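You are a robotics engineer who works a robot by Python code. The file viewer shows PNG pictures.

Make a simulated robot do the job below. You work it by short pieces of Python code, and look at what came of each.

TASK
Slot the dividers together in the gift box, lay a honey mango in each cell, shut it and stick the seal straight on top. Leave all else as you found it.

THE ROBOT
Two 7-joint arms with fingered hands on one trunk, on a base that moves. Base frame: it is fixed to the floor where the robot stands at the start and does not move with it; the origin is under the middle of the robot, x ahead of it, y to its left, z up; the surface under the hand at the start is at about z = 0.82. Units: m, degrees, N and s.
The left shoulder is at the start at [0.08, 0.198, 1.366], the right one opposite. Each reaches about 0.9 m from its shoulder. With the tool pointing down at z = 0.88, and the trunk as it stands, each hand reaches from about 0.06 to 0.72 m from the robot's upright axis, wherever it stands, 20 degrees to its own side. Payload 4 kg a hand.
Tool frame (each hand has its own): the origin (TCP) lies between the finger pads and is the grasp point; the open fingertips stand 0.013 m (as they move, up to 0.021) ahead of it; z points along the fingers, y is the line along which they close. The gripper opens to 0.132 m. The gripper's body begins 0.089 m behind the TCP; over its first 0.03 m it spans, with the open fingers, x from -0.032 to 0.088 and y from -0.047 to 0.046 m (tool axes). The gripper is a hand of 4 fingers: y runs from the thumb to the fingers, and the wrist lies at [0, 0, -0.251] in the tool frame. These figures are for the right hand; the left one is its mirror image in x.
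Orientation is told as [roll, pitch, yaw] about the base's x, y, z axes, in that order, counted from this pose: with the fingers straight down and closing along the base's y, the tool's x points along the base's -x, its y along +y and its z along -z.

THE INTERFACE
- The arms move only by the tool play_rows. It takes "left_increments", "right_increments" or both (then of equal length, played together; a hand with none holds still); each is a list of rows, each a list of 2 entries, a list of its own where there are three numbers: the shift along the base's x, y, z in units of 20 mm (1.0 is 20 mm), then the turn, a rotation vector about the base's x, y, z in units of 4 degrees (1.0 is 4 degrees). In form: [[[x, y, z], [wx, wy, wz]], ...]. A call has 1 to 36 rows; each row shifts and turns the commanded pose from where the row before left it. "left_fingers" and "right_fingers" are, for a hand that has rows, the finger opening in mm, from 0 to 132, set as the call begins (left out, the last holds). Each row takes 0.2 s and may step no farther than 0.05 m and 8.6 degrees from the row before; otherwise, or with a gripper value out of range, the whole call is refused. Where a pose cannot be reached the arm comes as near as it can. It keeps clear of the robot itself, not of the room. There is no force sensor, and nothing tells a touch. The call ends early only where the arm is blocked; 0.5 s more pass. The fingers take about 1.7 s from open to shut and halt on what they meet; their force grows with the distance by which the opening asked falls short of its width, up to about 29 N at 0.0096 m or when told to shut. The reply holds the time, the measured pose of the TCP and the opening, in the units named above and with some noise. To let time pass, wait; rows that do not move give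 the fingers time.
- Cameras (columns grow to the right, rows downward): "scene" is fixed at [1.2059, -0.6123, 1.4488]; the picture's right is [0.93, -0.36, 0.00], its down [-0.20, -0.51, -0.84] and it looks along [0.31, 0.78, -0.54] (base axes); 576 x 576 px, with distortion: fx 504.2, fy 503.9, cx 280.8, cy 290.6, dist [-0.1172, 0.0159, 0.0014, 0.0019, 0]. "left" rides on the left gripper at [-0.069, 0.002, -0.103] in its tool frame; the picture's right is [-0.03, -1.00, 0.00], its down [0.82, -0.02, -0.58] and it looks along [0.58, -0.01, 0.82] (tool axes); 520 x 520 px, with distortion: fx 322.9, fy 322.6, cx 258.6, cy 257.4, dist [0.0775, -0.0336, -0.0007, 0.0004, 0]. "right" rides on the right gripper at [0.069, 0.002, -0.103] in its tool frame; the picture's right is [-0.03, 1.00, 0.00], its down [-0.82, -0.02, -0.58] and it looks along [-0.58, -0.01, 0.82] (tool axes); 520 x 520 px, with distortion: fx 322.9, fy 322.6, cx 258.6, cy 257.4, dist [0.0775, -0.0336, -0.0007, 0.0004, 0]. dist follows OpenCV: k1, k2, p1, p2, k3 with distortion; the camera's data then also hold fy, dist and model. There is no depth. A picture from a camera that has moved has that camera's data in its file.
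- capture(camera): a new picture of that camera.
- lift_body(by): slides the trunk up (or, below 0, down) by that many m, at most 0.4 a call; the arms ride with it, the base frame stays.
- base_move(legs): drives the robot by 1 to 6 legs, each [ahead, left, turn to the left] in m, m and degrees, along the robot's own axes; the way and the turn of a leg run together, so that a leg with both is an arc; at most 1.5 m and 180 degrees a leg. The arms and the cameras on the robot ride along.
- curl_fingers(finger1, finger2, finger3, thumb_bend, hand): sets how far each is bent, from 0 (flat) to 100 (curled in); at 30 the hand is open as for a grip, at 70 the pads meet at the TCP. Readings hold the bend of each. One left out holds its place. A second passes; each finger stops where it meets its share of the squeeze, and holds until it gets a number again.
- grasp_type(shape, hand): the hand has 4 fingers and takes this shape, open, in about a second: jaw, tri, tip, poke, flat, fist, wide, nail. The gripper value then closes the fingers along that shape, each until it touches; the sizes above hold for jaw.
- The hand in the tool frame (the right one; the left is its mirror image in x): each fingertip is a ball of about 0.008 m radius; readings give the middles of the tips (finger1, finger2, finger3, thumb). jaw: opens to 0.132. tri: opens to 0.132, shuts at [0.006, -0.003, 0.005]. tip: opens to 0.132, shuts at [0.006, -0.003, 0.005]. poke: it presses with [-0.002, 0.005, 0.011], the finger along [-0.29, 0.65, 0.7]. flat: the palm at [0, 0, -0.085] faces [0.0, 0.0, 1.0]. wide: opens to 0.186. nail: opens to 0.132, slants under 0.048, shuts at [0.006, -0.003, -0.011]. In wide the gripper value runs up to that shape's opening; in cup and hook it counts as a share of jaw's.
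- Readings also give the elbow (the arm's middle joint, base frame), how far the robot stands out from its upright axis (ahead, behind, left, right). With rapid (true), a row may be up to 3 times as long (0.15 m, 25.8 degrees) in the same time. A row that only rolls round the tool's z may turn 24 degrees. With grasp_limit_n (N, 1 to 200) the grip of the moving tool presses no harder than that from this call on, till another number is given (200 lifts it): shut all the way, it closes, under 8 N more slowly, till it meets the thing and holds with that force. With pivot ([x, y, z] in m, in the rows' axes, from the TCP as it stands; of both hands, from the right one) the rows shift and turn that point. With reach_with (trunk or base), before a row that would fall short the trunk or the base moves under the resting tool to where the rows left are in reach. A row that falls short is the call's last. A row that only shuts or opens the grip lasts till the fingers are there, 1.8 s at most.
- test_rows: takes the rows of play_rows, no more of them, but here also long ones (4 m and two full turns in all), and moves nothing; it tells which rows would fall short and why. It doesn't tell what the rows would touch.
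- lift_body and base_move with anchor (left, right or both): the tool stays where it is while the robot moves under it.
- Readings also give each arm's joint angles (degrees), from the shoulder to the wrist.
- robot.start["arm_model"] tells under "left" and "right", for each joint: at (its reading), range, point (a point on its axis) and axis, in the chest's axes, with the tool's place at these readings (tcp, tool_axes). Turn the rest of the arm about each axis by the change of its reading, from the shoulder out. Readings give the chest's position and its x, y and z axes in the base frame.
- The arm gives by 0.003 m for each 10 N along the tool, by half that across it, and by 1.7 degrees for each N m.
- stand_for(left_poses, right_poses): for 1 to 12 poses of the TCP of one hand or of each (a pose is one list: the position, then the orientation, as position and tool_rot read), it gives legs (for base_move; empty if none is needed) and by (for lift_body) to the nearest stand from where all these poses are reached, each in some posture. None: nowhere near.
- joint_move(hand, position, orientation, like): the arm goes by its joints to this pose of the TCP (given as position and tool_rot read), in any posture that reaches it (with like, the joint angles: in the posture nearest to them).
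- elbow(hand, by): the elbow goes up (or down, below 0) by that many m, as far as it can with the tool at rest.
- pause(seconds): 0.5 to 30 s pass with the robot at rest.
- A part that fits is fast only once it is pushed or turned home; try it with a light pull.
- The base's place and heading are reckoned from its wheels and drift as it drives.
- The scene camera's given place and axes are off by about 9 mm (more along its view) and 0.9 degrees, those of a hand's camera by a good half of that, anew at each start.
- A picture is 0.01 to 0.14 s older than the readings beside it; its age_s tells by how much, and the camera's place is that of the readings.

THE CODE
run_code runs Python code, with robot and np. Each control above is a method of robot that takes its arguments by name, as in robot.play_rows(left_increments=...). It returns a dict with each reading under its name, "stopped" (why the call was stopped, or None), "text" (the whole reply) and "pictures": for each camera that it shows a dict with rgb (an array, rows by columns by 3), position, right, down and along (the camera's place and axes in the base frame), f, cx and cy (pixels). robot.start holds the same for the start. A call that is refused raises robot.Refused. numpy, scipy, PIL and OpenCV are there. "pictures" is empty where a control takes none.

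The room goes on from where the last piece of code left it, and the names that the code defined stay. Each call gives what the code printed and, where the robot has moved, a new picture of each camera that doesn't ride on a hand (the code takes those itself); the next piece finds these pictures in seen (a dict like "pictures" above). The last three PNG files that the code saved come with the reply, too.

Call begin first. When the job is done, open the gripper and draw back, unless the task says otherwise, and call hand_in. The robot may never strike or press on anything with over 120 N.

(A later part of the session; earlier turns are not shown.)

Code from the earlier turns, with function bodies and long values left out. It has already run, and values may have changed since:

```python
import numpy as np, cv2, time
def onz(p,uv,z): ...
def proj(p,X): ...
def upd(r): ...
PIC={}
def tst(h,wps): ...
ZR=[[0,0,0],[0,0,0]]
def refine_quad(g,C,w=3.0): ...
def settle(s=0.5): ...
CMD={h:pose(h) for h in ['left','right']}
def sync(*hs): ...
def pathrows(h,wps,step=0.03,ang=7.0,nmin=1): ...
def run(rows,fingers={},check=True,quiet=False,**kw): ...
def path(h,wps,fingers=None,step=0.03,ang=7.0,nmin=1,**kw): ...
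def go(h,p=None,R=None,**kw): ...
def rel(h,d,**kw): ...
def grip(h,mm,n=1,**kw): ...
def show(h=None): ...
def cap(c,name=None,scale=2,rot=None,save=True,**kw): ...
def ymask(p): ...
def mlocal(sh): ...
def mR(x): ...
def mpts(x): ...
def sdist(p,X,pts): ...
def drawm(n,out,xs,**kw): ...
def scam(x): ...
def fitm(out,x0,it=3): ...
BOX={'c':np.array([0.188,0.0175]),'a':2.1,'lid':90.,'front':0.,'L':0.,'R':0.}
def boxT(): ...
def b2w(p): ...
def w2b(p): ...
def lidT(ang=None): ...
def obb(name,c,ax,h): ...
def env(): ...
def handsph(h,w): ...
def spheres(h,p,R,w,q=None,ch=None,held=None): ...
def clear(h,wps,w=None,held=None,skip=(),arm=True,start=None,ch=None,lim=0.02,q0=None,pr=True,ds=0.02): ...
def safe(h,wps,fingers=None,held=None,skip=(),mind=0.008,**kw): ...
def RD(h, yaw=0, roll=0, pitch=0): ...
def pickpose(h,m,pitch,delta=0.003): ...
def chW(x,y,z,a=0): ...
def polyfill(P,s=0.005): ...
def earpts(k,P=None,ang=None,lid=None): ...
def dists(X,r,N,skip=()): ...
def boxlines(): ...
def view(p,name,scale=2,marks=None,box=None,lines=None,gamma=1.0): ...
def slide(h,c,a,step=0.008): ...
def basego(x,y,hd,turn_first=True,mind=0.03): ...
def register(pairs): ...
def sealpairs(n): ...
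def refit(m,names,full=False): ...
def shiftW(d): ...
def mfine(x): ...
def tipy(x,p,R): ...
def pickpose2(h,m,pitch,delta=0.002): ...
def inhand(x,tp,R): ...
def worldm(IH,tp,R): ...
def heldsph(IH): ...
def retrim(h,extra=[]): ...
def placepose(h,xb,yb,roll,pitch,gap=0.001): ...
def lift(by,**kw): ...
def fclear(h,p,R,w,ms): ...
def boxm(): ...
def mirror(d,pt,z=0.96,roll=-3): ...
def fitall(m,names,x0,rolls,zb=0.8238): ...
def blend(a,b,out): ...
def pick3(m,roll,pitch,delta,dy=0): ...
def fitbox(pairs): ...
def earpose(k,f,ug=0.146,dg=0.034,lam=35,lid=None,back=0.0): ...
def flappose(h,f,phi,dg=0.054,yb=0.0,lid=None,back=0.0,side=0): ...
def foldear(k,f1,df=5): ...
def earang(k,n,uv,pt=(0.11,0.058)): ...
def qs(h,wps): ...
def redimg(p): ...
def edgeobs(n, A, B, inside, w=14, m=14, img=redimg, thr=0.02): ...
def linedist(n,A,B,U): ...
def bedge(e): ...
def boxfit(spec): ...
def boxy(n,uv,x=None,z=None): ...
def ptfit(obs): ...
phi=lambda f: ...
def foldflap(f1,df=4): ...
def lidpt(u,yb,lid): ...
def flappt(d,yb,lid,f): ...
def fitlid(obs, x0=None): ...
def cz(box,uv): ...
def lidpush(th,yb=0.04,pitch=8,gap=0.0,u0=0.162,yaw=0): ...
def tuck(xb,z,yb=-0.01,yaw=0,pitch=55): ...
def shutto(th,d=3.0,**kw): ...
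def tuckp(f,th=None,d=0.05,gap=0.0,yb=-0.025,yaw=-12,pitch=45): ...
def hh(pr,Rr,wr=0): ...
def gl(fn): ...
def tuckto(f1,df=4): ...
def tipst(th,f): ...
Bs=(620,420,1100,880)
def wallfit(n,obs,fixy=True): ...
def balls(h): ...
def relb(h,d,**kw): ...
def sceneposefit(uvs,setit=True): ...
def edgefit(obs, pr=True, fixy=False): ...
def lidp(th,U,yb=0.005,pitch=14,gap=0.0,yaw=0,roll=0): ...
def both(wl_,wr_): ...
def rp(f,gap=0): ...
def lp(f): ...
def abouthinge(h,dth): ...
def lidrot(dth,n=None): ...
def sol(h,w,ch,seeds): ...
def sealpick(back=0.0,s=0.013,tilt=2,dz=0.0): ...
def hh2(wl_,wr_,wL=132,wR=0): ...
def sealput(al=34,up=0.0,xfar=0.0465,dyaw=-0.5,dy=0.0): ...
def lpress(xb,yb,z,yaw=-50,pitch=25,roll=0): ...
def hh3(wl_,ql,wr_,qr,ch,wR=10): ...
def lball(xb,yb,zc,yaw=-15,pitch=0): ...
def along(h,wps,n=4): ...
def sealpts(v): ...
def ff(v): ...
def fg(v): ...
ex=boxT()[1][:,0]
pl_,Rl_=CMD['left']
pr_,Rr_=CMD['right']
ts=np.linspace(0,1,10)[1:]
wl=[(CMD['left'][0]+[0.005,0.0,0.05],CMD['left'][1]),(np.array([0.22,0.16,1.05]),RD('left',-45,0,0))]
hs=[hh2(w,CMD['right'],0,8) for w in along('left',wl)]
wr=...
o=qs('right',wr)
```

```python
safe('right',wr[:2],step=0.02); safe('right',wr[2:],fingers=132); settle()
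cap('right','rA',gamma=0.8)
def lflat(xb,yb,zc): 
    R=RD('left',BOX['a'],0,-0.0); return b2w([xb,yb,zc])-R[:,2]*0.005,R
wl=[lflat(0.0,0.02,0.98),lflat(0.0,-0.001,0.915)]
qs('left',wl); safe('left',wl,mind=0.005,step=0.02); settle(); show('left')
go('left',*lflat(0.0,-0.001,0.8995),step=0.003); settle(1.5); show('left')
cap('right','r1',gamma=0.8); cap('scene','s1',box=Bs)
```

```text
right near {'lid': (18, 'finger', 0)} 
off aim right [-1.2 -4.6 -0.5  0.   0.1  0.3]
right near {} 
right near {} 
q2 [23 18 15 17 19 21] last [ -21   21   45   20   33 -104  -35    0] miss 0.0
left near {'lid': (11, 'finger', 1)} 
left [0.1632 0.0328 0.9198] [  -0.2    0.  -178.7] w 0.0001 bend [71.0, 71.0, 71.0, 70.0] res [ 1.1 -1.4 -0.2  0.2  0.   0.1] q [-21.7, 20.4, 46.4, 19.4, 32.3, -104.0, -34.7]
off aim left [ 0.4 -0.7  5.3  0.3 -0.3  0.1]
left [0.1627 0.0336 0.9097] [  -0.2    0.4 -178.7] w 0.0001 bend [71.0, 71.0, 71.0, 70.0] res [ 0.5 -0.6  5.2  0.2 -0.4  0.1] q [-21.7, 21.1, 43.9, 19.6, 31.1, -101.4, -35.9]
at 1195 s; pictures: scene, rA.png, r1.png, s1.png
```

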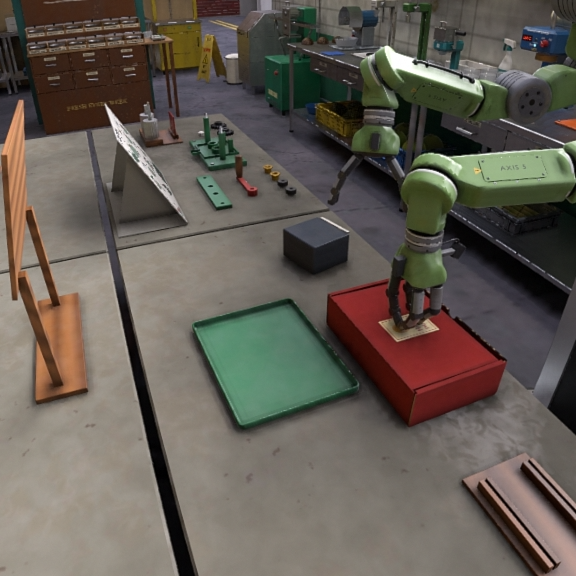

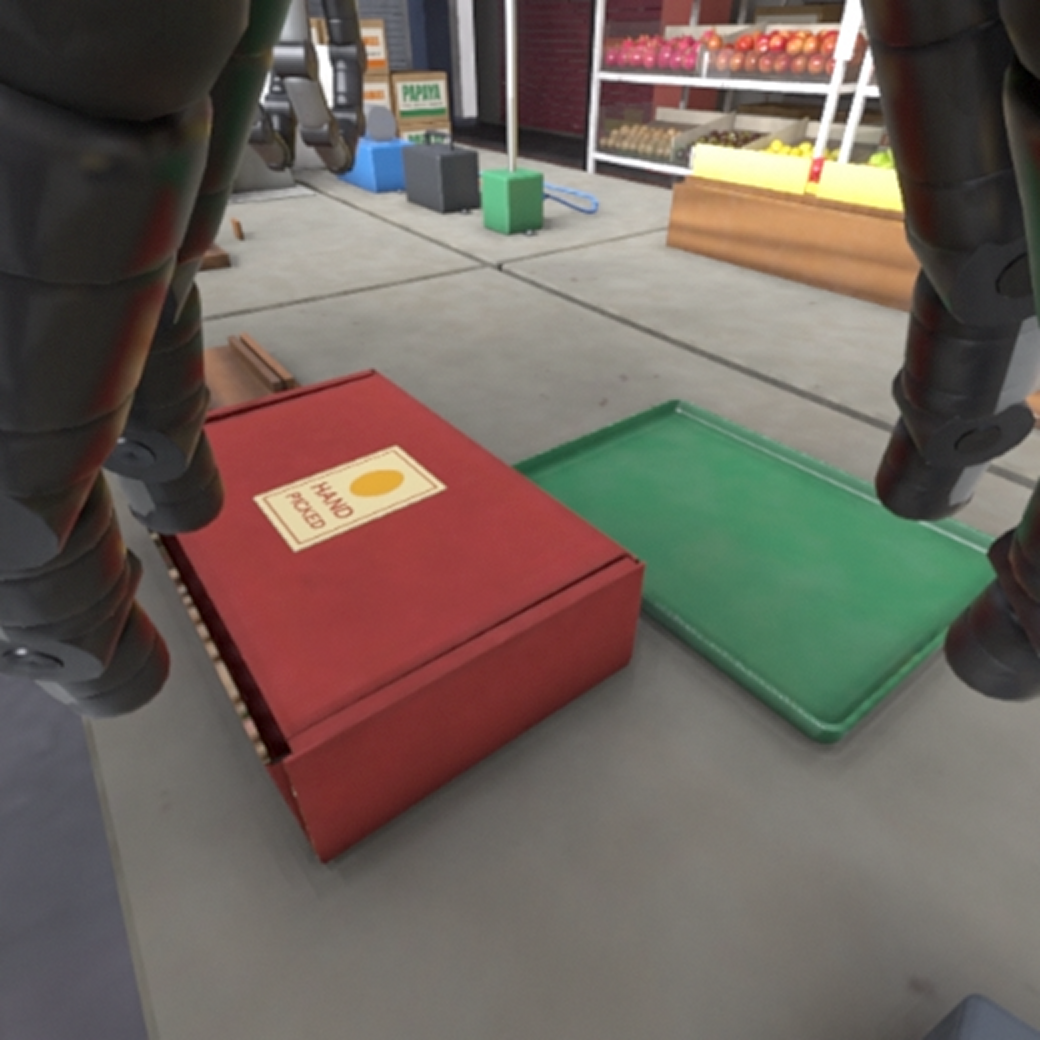

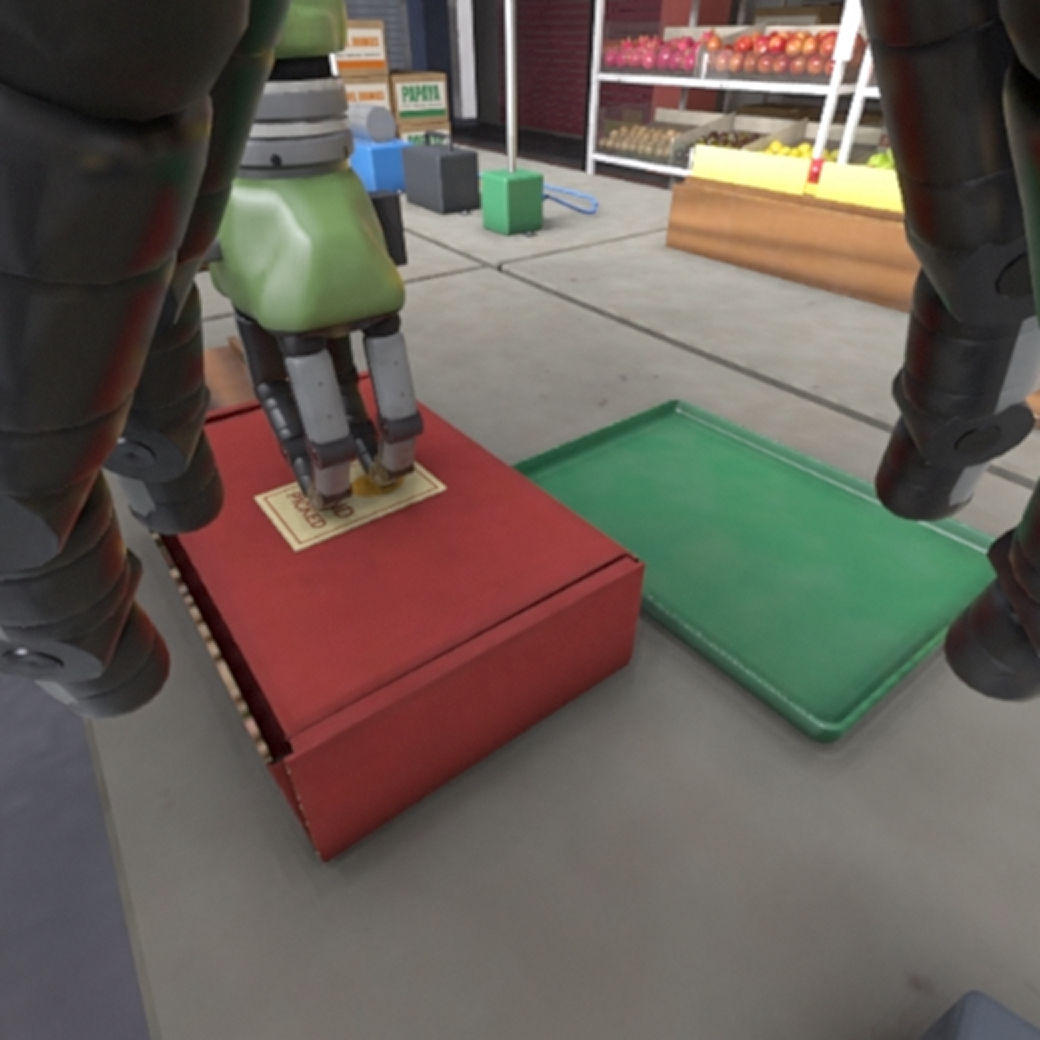

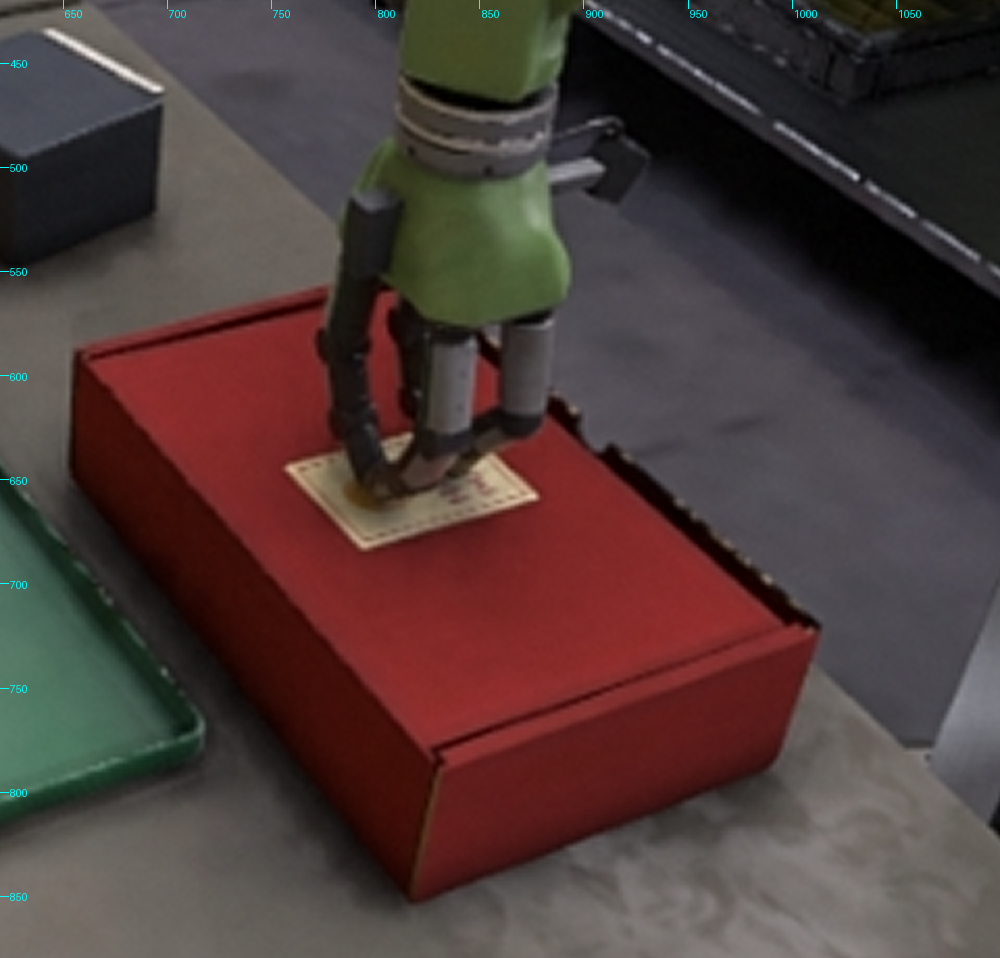

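```python
cur=(0.0,-0.001)
for xb,yb in [(0.018,-0.001),(0.018,0.017),(0.0,0.017),(-0.019,0.017),(-0.019,-0.001),(-0.019,-0.019),(0.0,-0.019),(0.018,-0.019)]:
    zc=0.8998+xb*0.03
    rows=pathrows('left',[lflat(*cur,0.913),lflat(*cur,0.9131),lflat(xb,yb,0.913),lflat(xb,yb,0.9129),lflat(xb,yb,0.906),lflat(xb,yb,(0.906+zc)/2),lflat(xb,yb,zc)],step=0.01)+[ZR]*3
    run({'left':rows}); cur=(xb,yb)
rel('left',[0,0,0.025],step=0.006); show('left')
cap('right','r1',gamma=0.8,box=(130,330,680,880)); cap('scene','s1',box=Bs)
```

```text
off aim left [ 0.7 -0.8  4.4  0.4 -0.5  0.1]
off aim left [ 2.1 -1.7  4.7  0.3 -0.6  0.1]
off aim left [ 2.3  0.4  4.   0.2 -0.4 -0. ]
left [0.1817 0.0161 0.9308] [  -0.3    0.1 -178.7] w 0.0001 bend [71.0, 71.0, 71.0, 70.0] res [ 1.2 -0.4  0.5  0.3 -0.1  0.1] q [-22.8, 28.8, 40.9, 15.6, 31.7, -102.7, -34.2]
at 1217 s; pictures: scene, r1.png, s1.png
```

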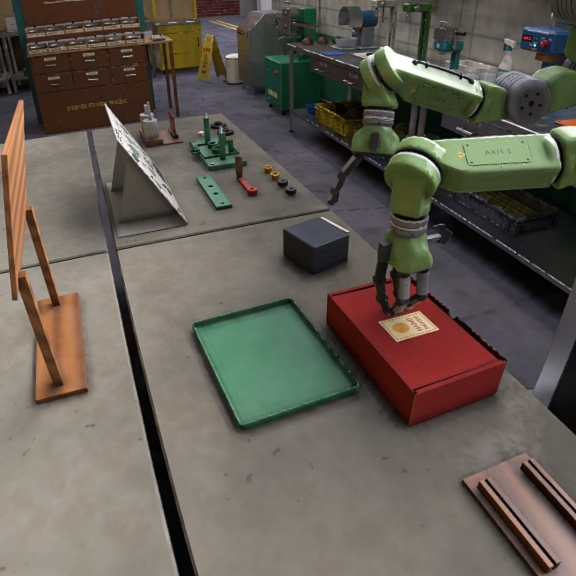

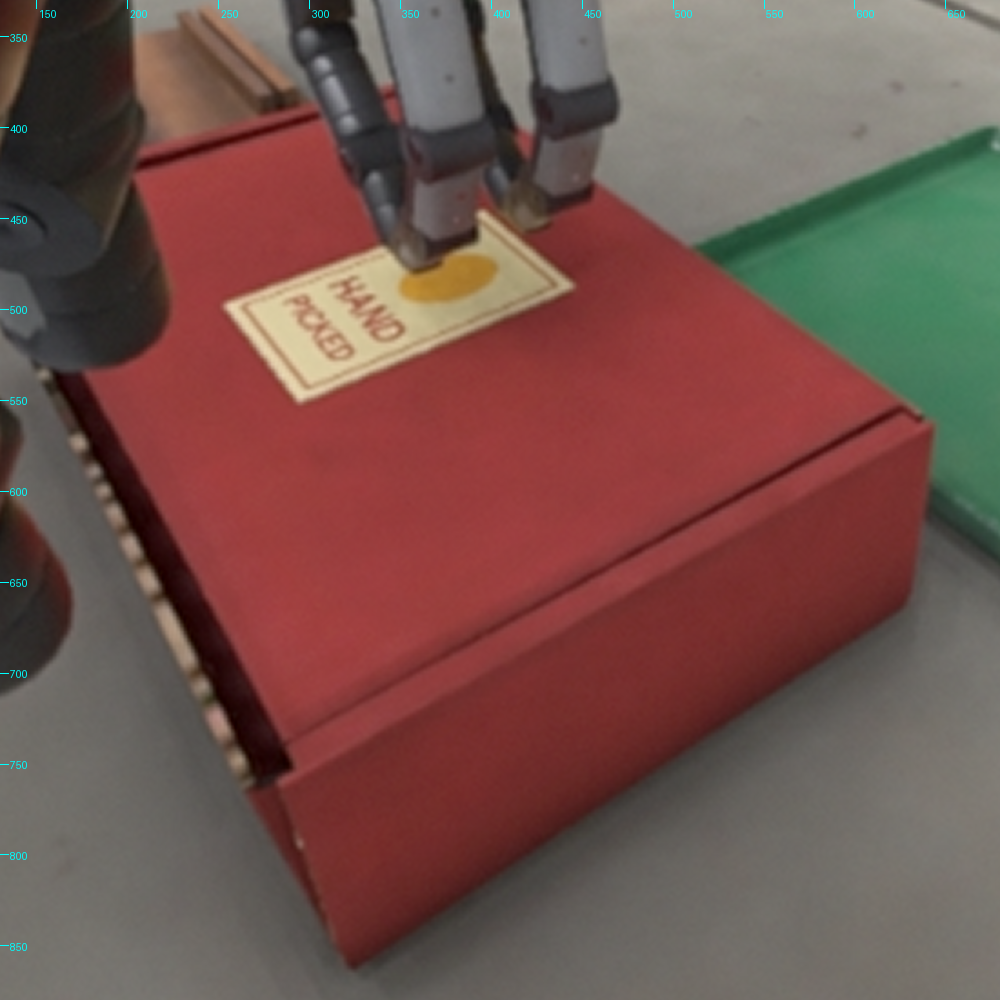

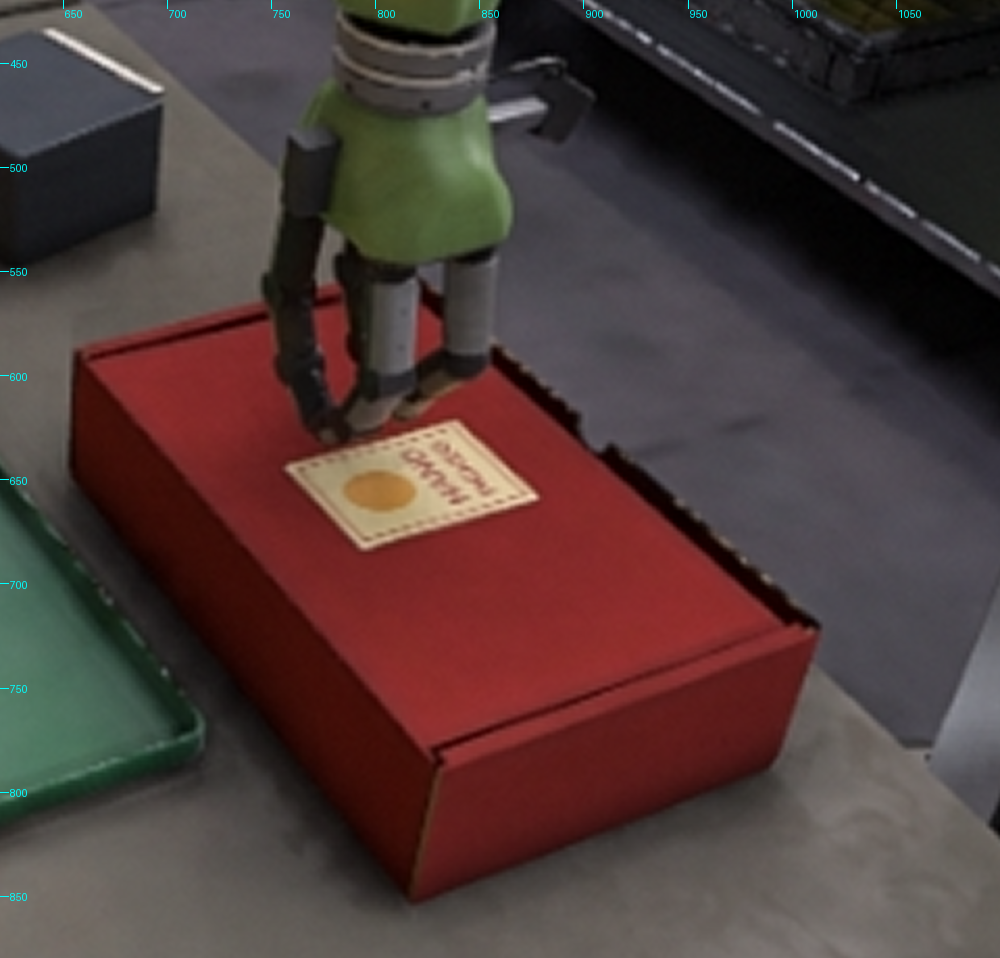

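```python
def sealcorners(n,z=0.896):
    p=PIC[n]; G=b2w([[.045,.029,z],[.045,-.031,z],[-.045,-.031,z],[-.045,.029,z]]); C=sealquad2(p,G); return w2b(np.array([onz(p,c,z) for c in C]))
def sealquad2(p,guess):
    a=p['rgb'].astype(float); m=((a[...,1]>110)&(a[...,0]>130)&(a[...,0]-a[...,2]>22)&(a[...,1]>0.75*a[...,0])).astype(np.uint8)
    m=cv2.morphologyEx(m,cv2.MORPH_CLOSE,np.ones((5,5)))
    cs,_=cv2.findContours(m,cv2.RETR_EXTERNAL,cv2.CHAIN_APPROX_NONE)
    g=proj(p,guess); c=max([c for c in cs if cv2.pointPolygonTest(cv2.convexHull(c),tuple(map(float,g.mean(0))),False)>0],key=cv2.contourArea)
    ap=cv2.approxPolyDP(cv2.convexHull(c),4,True).reshape(-1,2).astype(float)
    C=np.array([ap[np.argmin(np.linalg.norm(ap-x,axis=1))] for x in g])
    return refine_quad(a[...,1],C)
A_=sealcorners('rA'); print(np.round(A_,4))
path('left',[lflat(0,-0.003,0.92),lflat(0,-0.003,0.908),lflat(0,-0.003,0.9035)],step=0.008); show('left')
go('left',*lflat(0,0.003,0.9035),step=0.0015); show('left')
path('left',[lflat(0,0.003,0.93),lflat(0.01,0.06,1.0)],step=0.015); settle()
cap('right','r1',gamma=0.8,box=(130,330,680,880)); B_=sealcorners('r1'); print(np.round((B_-A_)*1000,1))
```

```text
[[ 0.0474  0.0311  0.896 ]
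 [ 0.0471 -0.0303  0.896 ]
 [-0.0448 -0.0343  0.896 ]
 [-0.045   0.0272  0.896 ]]
left [0.163  0.0313 0.9089] [  -0.4    0.1 -178.7] w 0.0001 bend [71.0, 71.0, 71.0, 70.0] res [ 0.8 -0.8  0.4  0.4 -0.1  0.1] q [-21.9, 21.5, 44.5, 17.9, 30.9, -101.0, -35.8]
left [0.1628 0.0364 0.9103] [  -0.2    0.1 -178.7] w 0.0001 bend [71.0, 71.0, 71.0, 70.0] res [ 0.8 -1.7  1.8  0.2 -0.1  0.1] q [-21.3, 20.9, 45.0, 18.1, 31.0, -101.1, -36.4]
[[-1.7 -2.2  0. ]
 [-1.4 -2.6  0. ]
 [-1.1 -2.   0. ]
 [-1.  -3.6  0. ]]
at 1222 s; pictures: scene, r1.png
```

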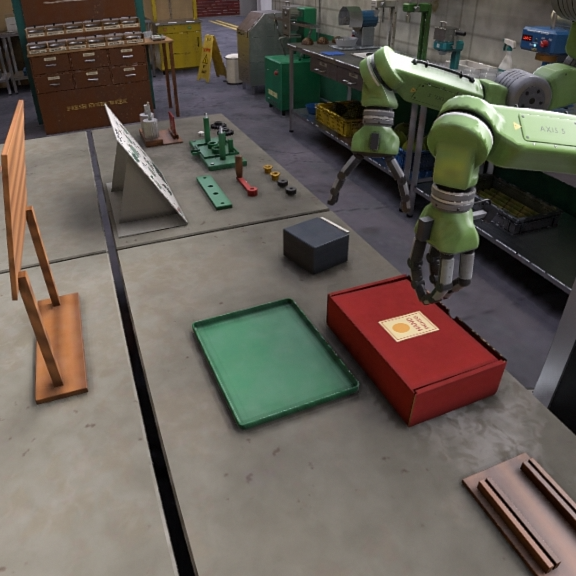

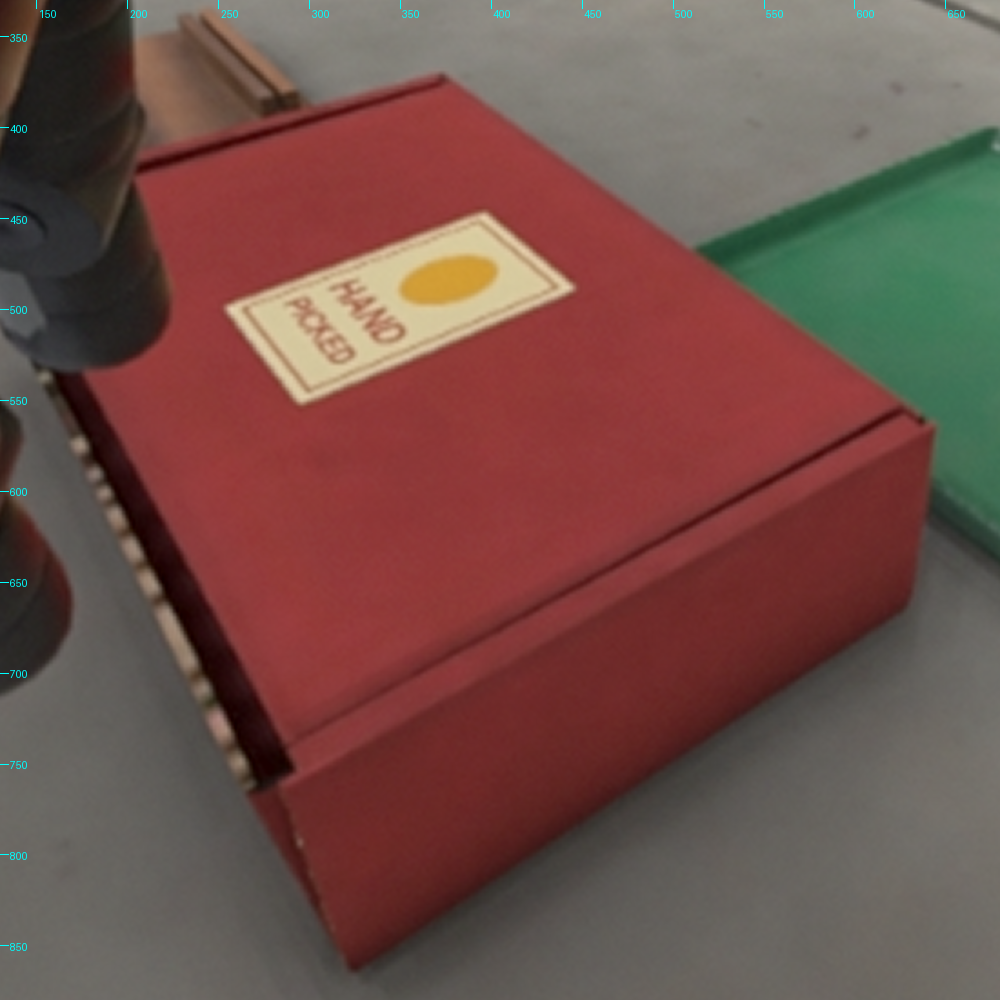

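```python
cap('scene','sW',box=(880,600,1040,760),gamma=0.6)
wl=[lflat(0.055,0.075,0.95),lflat(0.055,0.075,0.915)]
qs('left',wl); safe('left',wl,mind=0.005,step=0.02)
grip('right',0,grasp_limit_n=20)
def wpush(xb,z=0.884,yb=-0.02,pitch=30,yaw=-5):
    R=RD('right',BOX['a']+yaw,0,pitch); return b2w([xb-0.008,yb,z])-R@np.array([-0.018,0,0.005]),R
wr=[(np.array([0.12,-0.11,1.02]),RD('right',20,0,12)),(np.array([0.05,-0.02,0.97]),RD('right',-5,0,20)),wpush(-0.112,0.92,pitch=26),wpush(-0.106)]
o=qs('right',wr); hs=[hh2(CMD['left'],w,0,0) for w in along('right',wr,2)]; print(hs); d_=clear('right',wr)[0]; t_=tst('right',wr+[wpush(-0.088)]); print(t_)
if o[:,1].min()>-38 and min(h_[0] for h_ in hs)>20 and t_.startswith('every'):
    safe('right',wr,step=0.02); settle(); show(); cap('right','r1',gamma=0.7,lines=boxlines()[:2]); cap('scene','s1',box=Bs,gamma=0.7)
```

```text
q2 [19 25 31 32 33 35] last [-12  35  32  15  30 -98 -47   0] miss 0.0
left near {'wallB': (18, 'finger', 1), 'lid': (10, 'finger', 1)} 
off aim right [ 1.  -4.2  0.1 -0.3 -0.3  0. ]
q2 [-22 -24 -23 -32 -39 -42 -43 -44 -44 -43 -41 -40] last [-39 -40  70  54  -2 -74 -20   0] miss 0.0
[(196, 'body', 'finger'), (150, 'body', 'finger'), (115, 'forearm', 'wrist'), (61, 'arm', 'wrist'), (58, 'arm', 'wrist'), (66, 'arm', 'wrist'), (79, 'arm', 'wrist'), (94, 'arm', 'wrist')]
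right near {'wallF': (14, 'finger', 3), 'lid': (20, 'finger', 3), 'front': (17, 'finger', 3)} 
every row is in reach
at 1230 s; pictures: scene, sW.png
```

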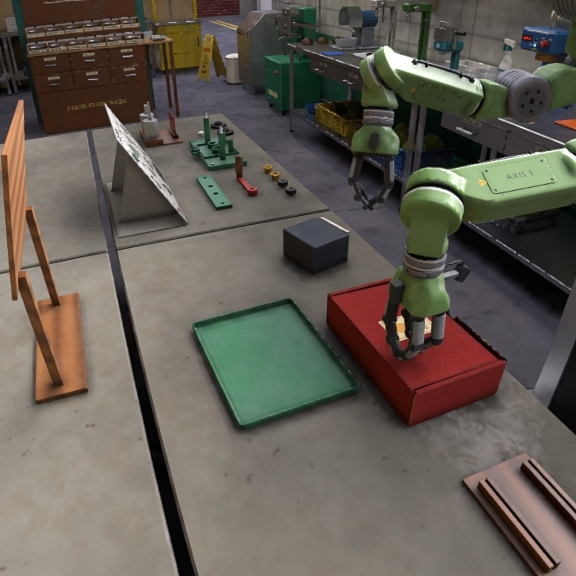

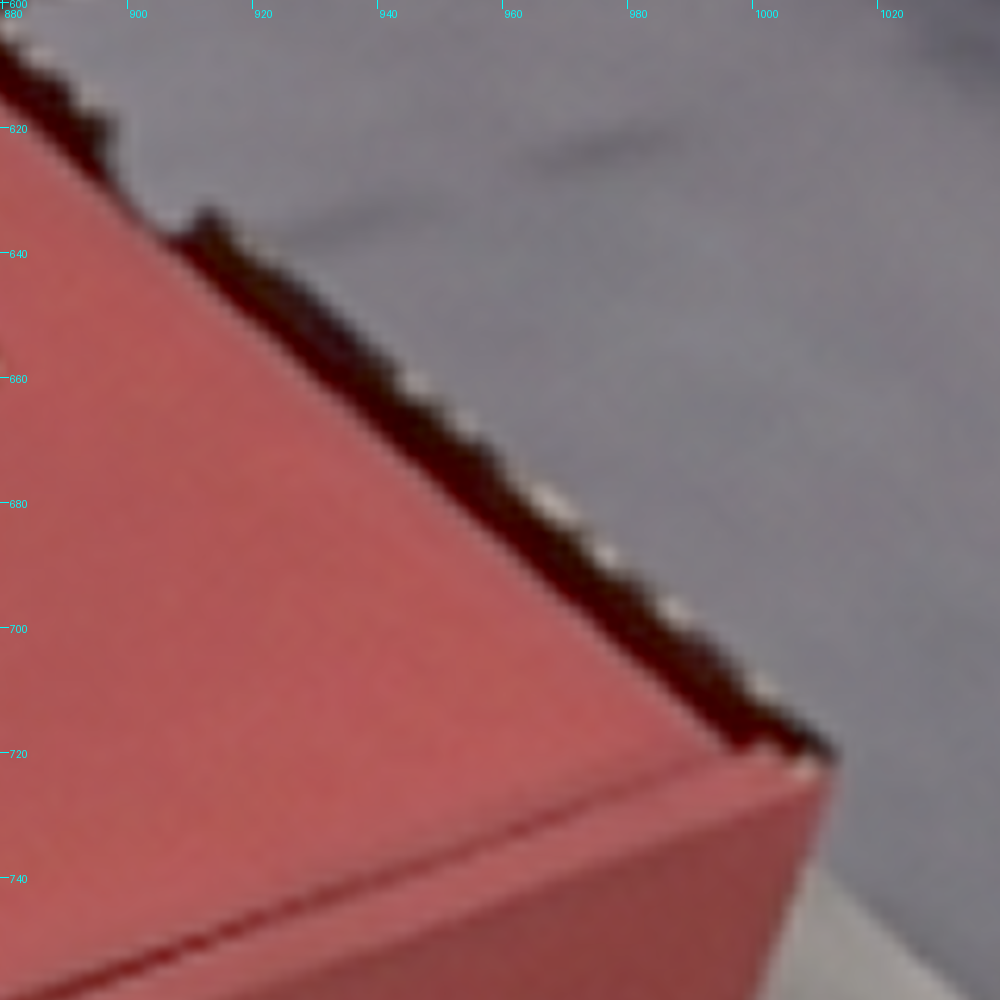

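```python
rel('left',[0,0,0.035]); 
upd(robot.base_move(legs=[[-0.08,0,0]])); settle(); sync()
wl=[lpress(0.0,0.075,0.93,-10,10),lpress(0.0,0.075,0.909,-10,10)]
qs('left',wl); safe('left',wl,mind=0.005,step=0.02)
wr=[(np.array([0.07,-0.11,1.02]),RD('right',25,0,12)),(np.array([0.05,-0.02,0.97]),RD('right',-5,0,20)),wpush(-0.112,0.92,pitch=26),wpush(-0.106)]
o=qs('right',wr); hs=[hh2(CMD['left'],w,0,0) for w in along('right',wr,2)]; print(hs); d_=clear('right',wr)[0]; t_=tst('right',wr+[wpush(-0.088)]); print(t_)
if o[:,1].min()>-38 and min(h_[0] for h_ in hs)>20 and t_.startswith('every'):
    safe('right',wr,step=0.02); settle(); show(); cap('right','r1',gamma=0.7,lines=boxlines()[:2]); cap('scene','s1',box=Bs,gamma=0.7)
```

```text
q2 [32 32 32 33 33 34] last [-12  34  30  20  25 -88 -62   0] miss 0.0
left near {'lid': (13, 'finger', 1)} 
q2 [-18 -16 -12 -17 -20 -20 -22 -24 -25 -24 -23 -22] last [-31 -22  63  44   0 -71 -29   0] miss 0.0
[(202, 'body', 'finger'), (147, 'wrist', 'body'), (108, 'body', 'finger'), (53, 'forearm', 'wrist'), (46, 'forearm', 'wrist'), (47, 'arm', 'forearm'), (57, 'arm', 'forearm'), (69, 'arm', 'forearm')]
right near {'wallF': (14, 'finger', 3), 'lid': (20, 'finger', 3), 'front': (17, 'finger', 3)} 
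every row is in reach
right near {'wallF': (14, 'finger', 3), 'lid': (20, 'finger', 3), 'front': (17, 'finger', 3)} 
left [0.1754 0.109  0.9243] [ -0.1  10.1 171.1] w 0.0001 bend [71.0, 71.0, 71.0, 70.0] res [-1.8  1.5 -0.7  0.1 -0.1 -0.1] q [-11.8, 31.2, 32.2, 21.6, 25.7, -89.1, -61.0]
right [0.0309 0.0127 0.8804] [ -0.3 -30.   -3.8] w 0.0003 bend [72.0, 71.0, 71.0, 71.0] res [ 0.3 -1.3  1.1 -0.3  0.  -0.2] q [-31.0, -24.2, 64.6, 43.9, 0.2, -71.2, -29.1]
baseW [-0.488   0.0272  0.1671] trunk [-0.832, 0.008] t 1239.7
at 1240 s; pictures: scene, r1.png, s1.png
```

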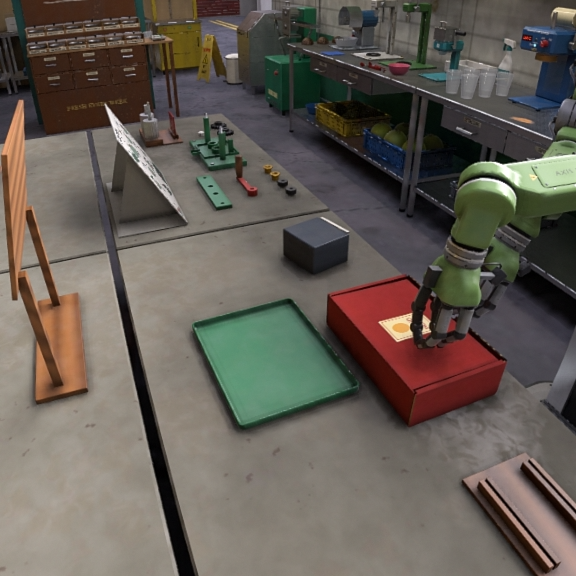

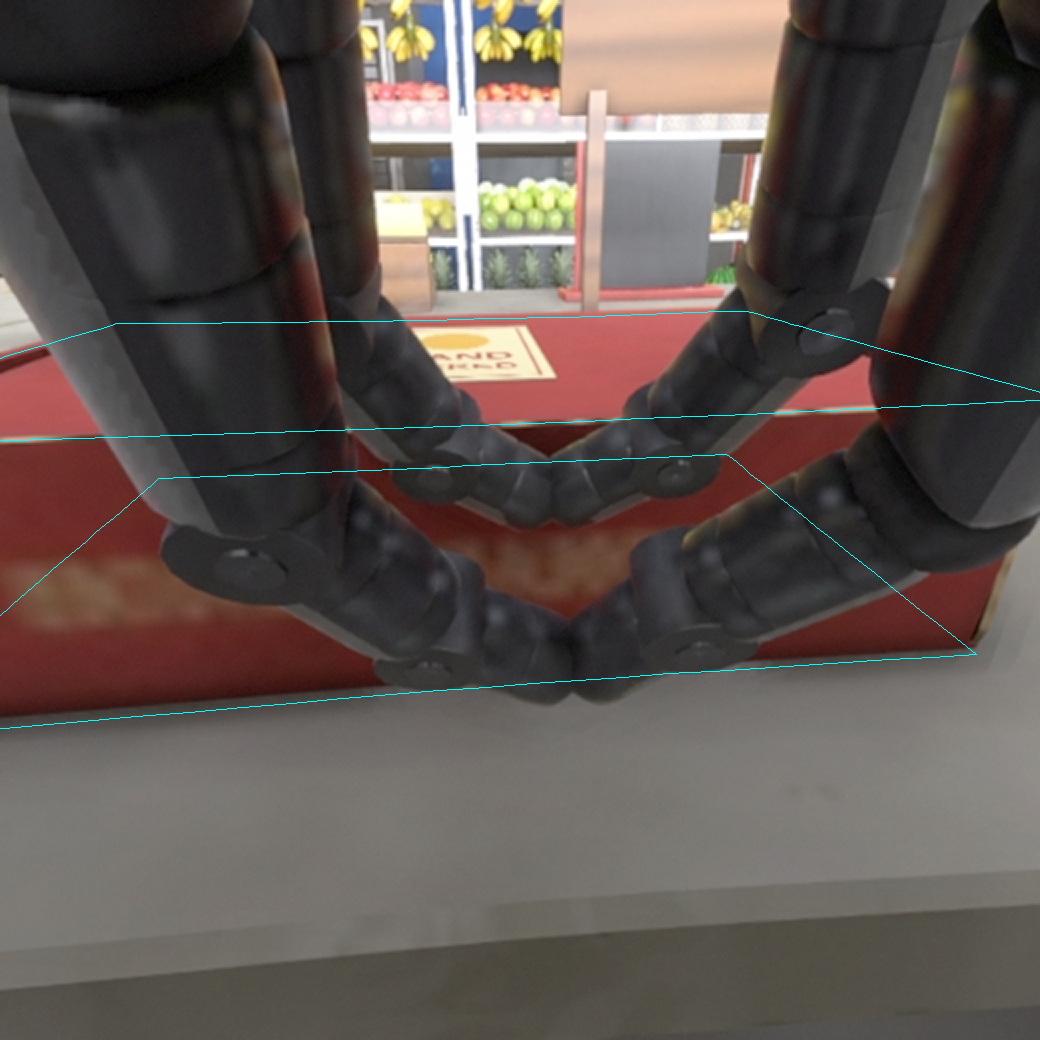

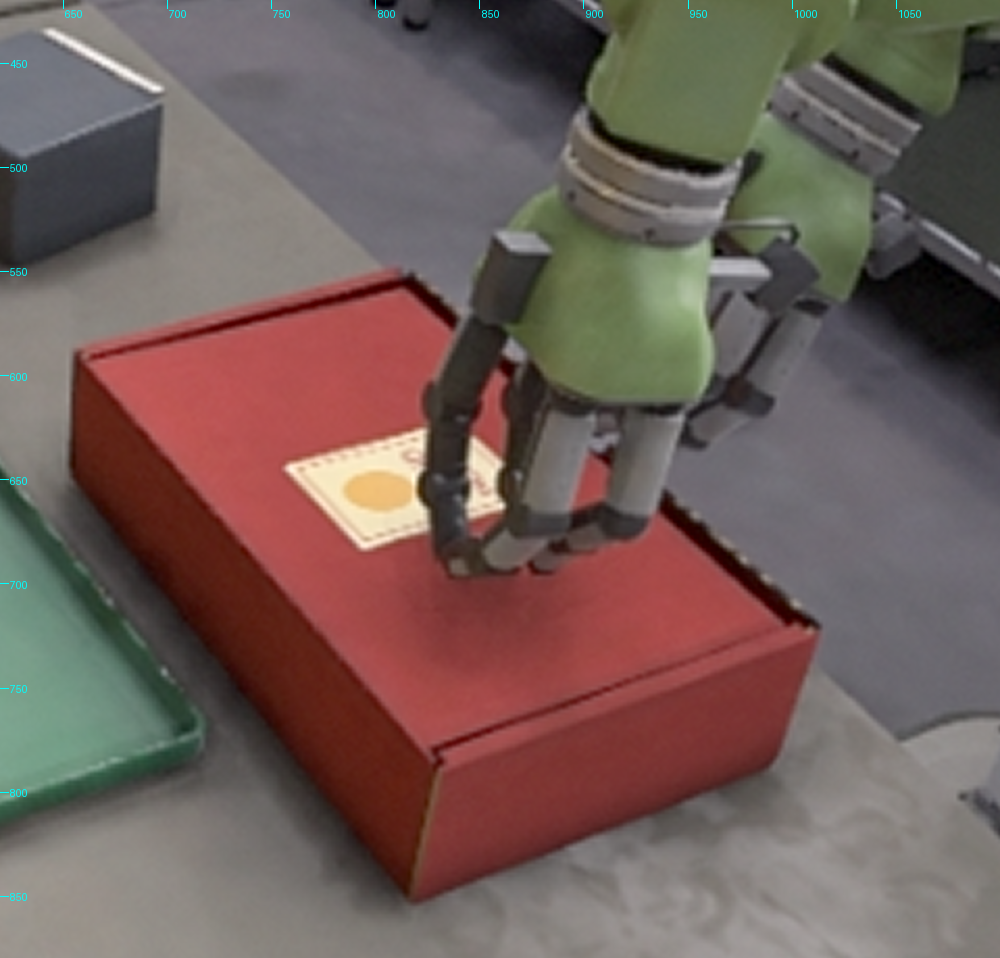

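```python
go('left',*lpress(0.0,0.075,0.8925,-10,10),step=0.004)
go('right',*wpush(-0.0915),step=0.003); show()
cap('scene','s1',box=(880,600,1040,760),gamma=0.6); view(PIC['s1'],'s2',box=Bs,gamma=0.7)
```

```text
left [0.1758 0.1087 0.9107] [ -0.1  10.2 171.2] w 0.0001 bend [71.0, 71.0, 71.0, 70.0] res [-1.4  1.1  2.2  0.1 -0.2 -0. ] q [-11.8, 33.7, 28.1, 20.5, 24.4, -85.6, -62.2]
right [0.0416 0.0141 0.8796] [ -0.2 -29.9  -3.8] w 0.0003 bend [72.0, 71.0, 71.0, 71.0] res [-3.4 -0.2  0.3 -0.2  0.1 -0.1] q [-30.2, -20.8, 63.1, 41.8, 0.4, -70.7, -30.1]
baseW [-0.4881  0.0272  0.1671] trunk [-0.832, 0.008] t 1242.5
at 1243 s; pictures: scene, s1.png, s2.png
```

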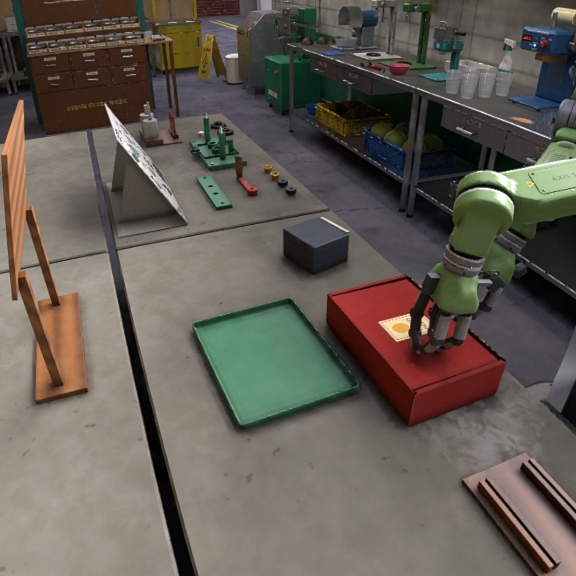

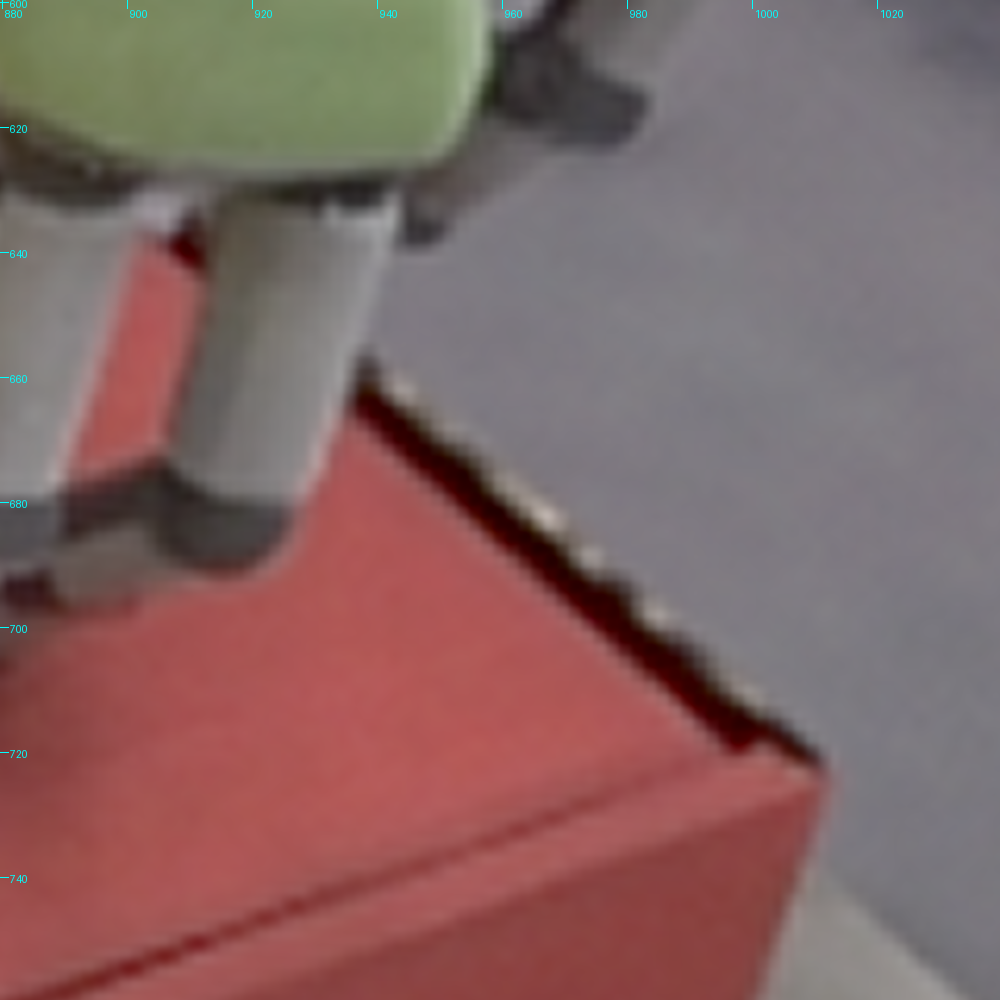

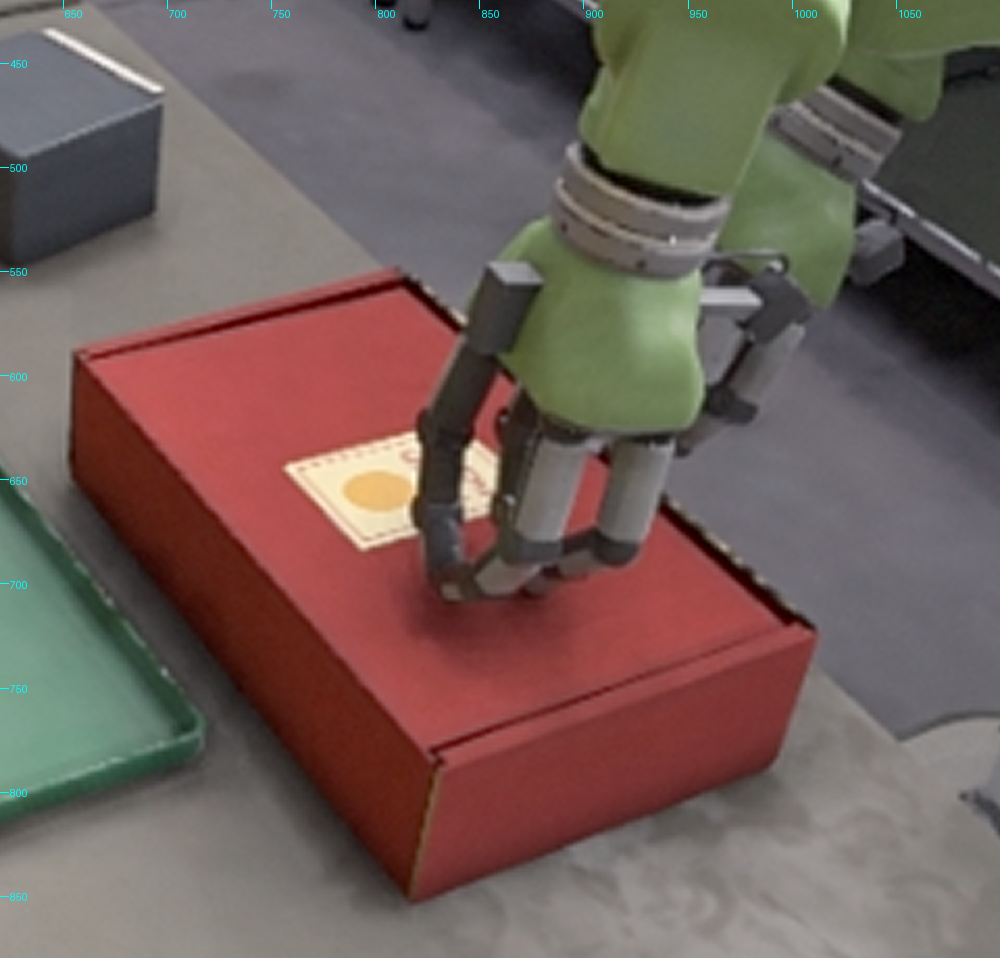

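```python
go('right',*wpush(-0.0875),step=0.002); show('right')
cap('scene','s1',box=(880,600,1040,760),gamma=0.6)
go('right',*wpush(-0.108),step=0.004); settle(1)
cap('scene','s2',box=(880,600,1040,760),gamma=0.6); view(PIC['s2'],'s3',box=Bs,gamma=0.7)
```

```text
off aim right [-4.  -1.3  0.2 -0.2  0.1 -0. ]
right [0.045  0.0131 0.8795] [ -0.2 -29.9  -3.7] w 0.0003 bend [72.0, 71.0, 71.0, 71.0] res [-4.  -1.3  0.2 -0.2  0.1 -0. ] q [-29.9, -20.0, 62.8, 41.3, 0.5, -70.6, -30.5]
at 1246 s; pictures: scene, s1.png, s2.png, s3.png
```

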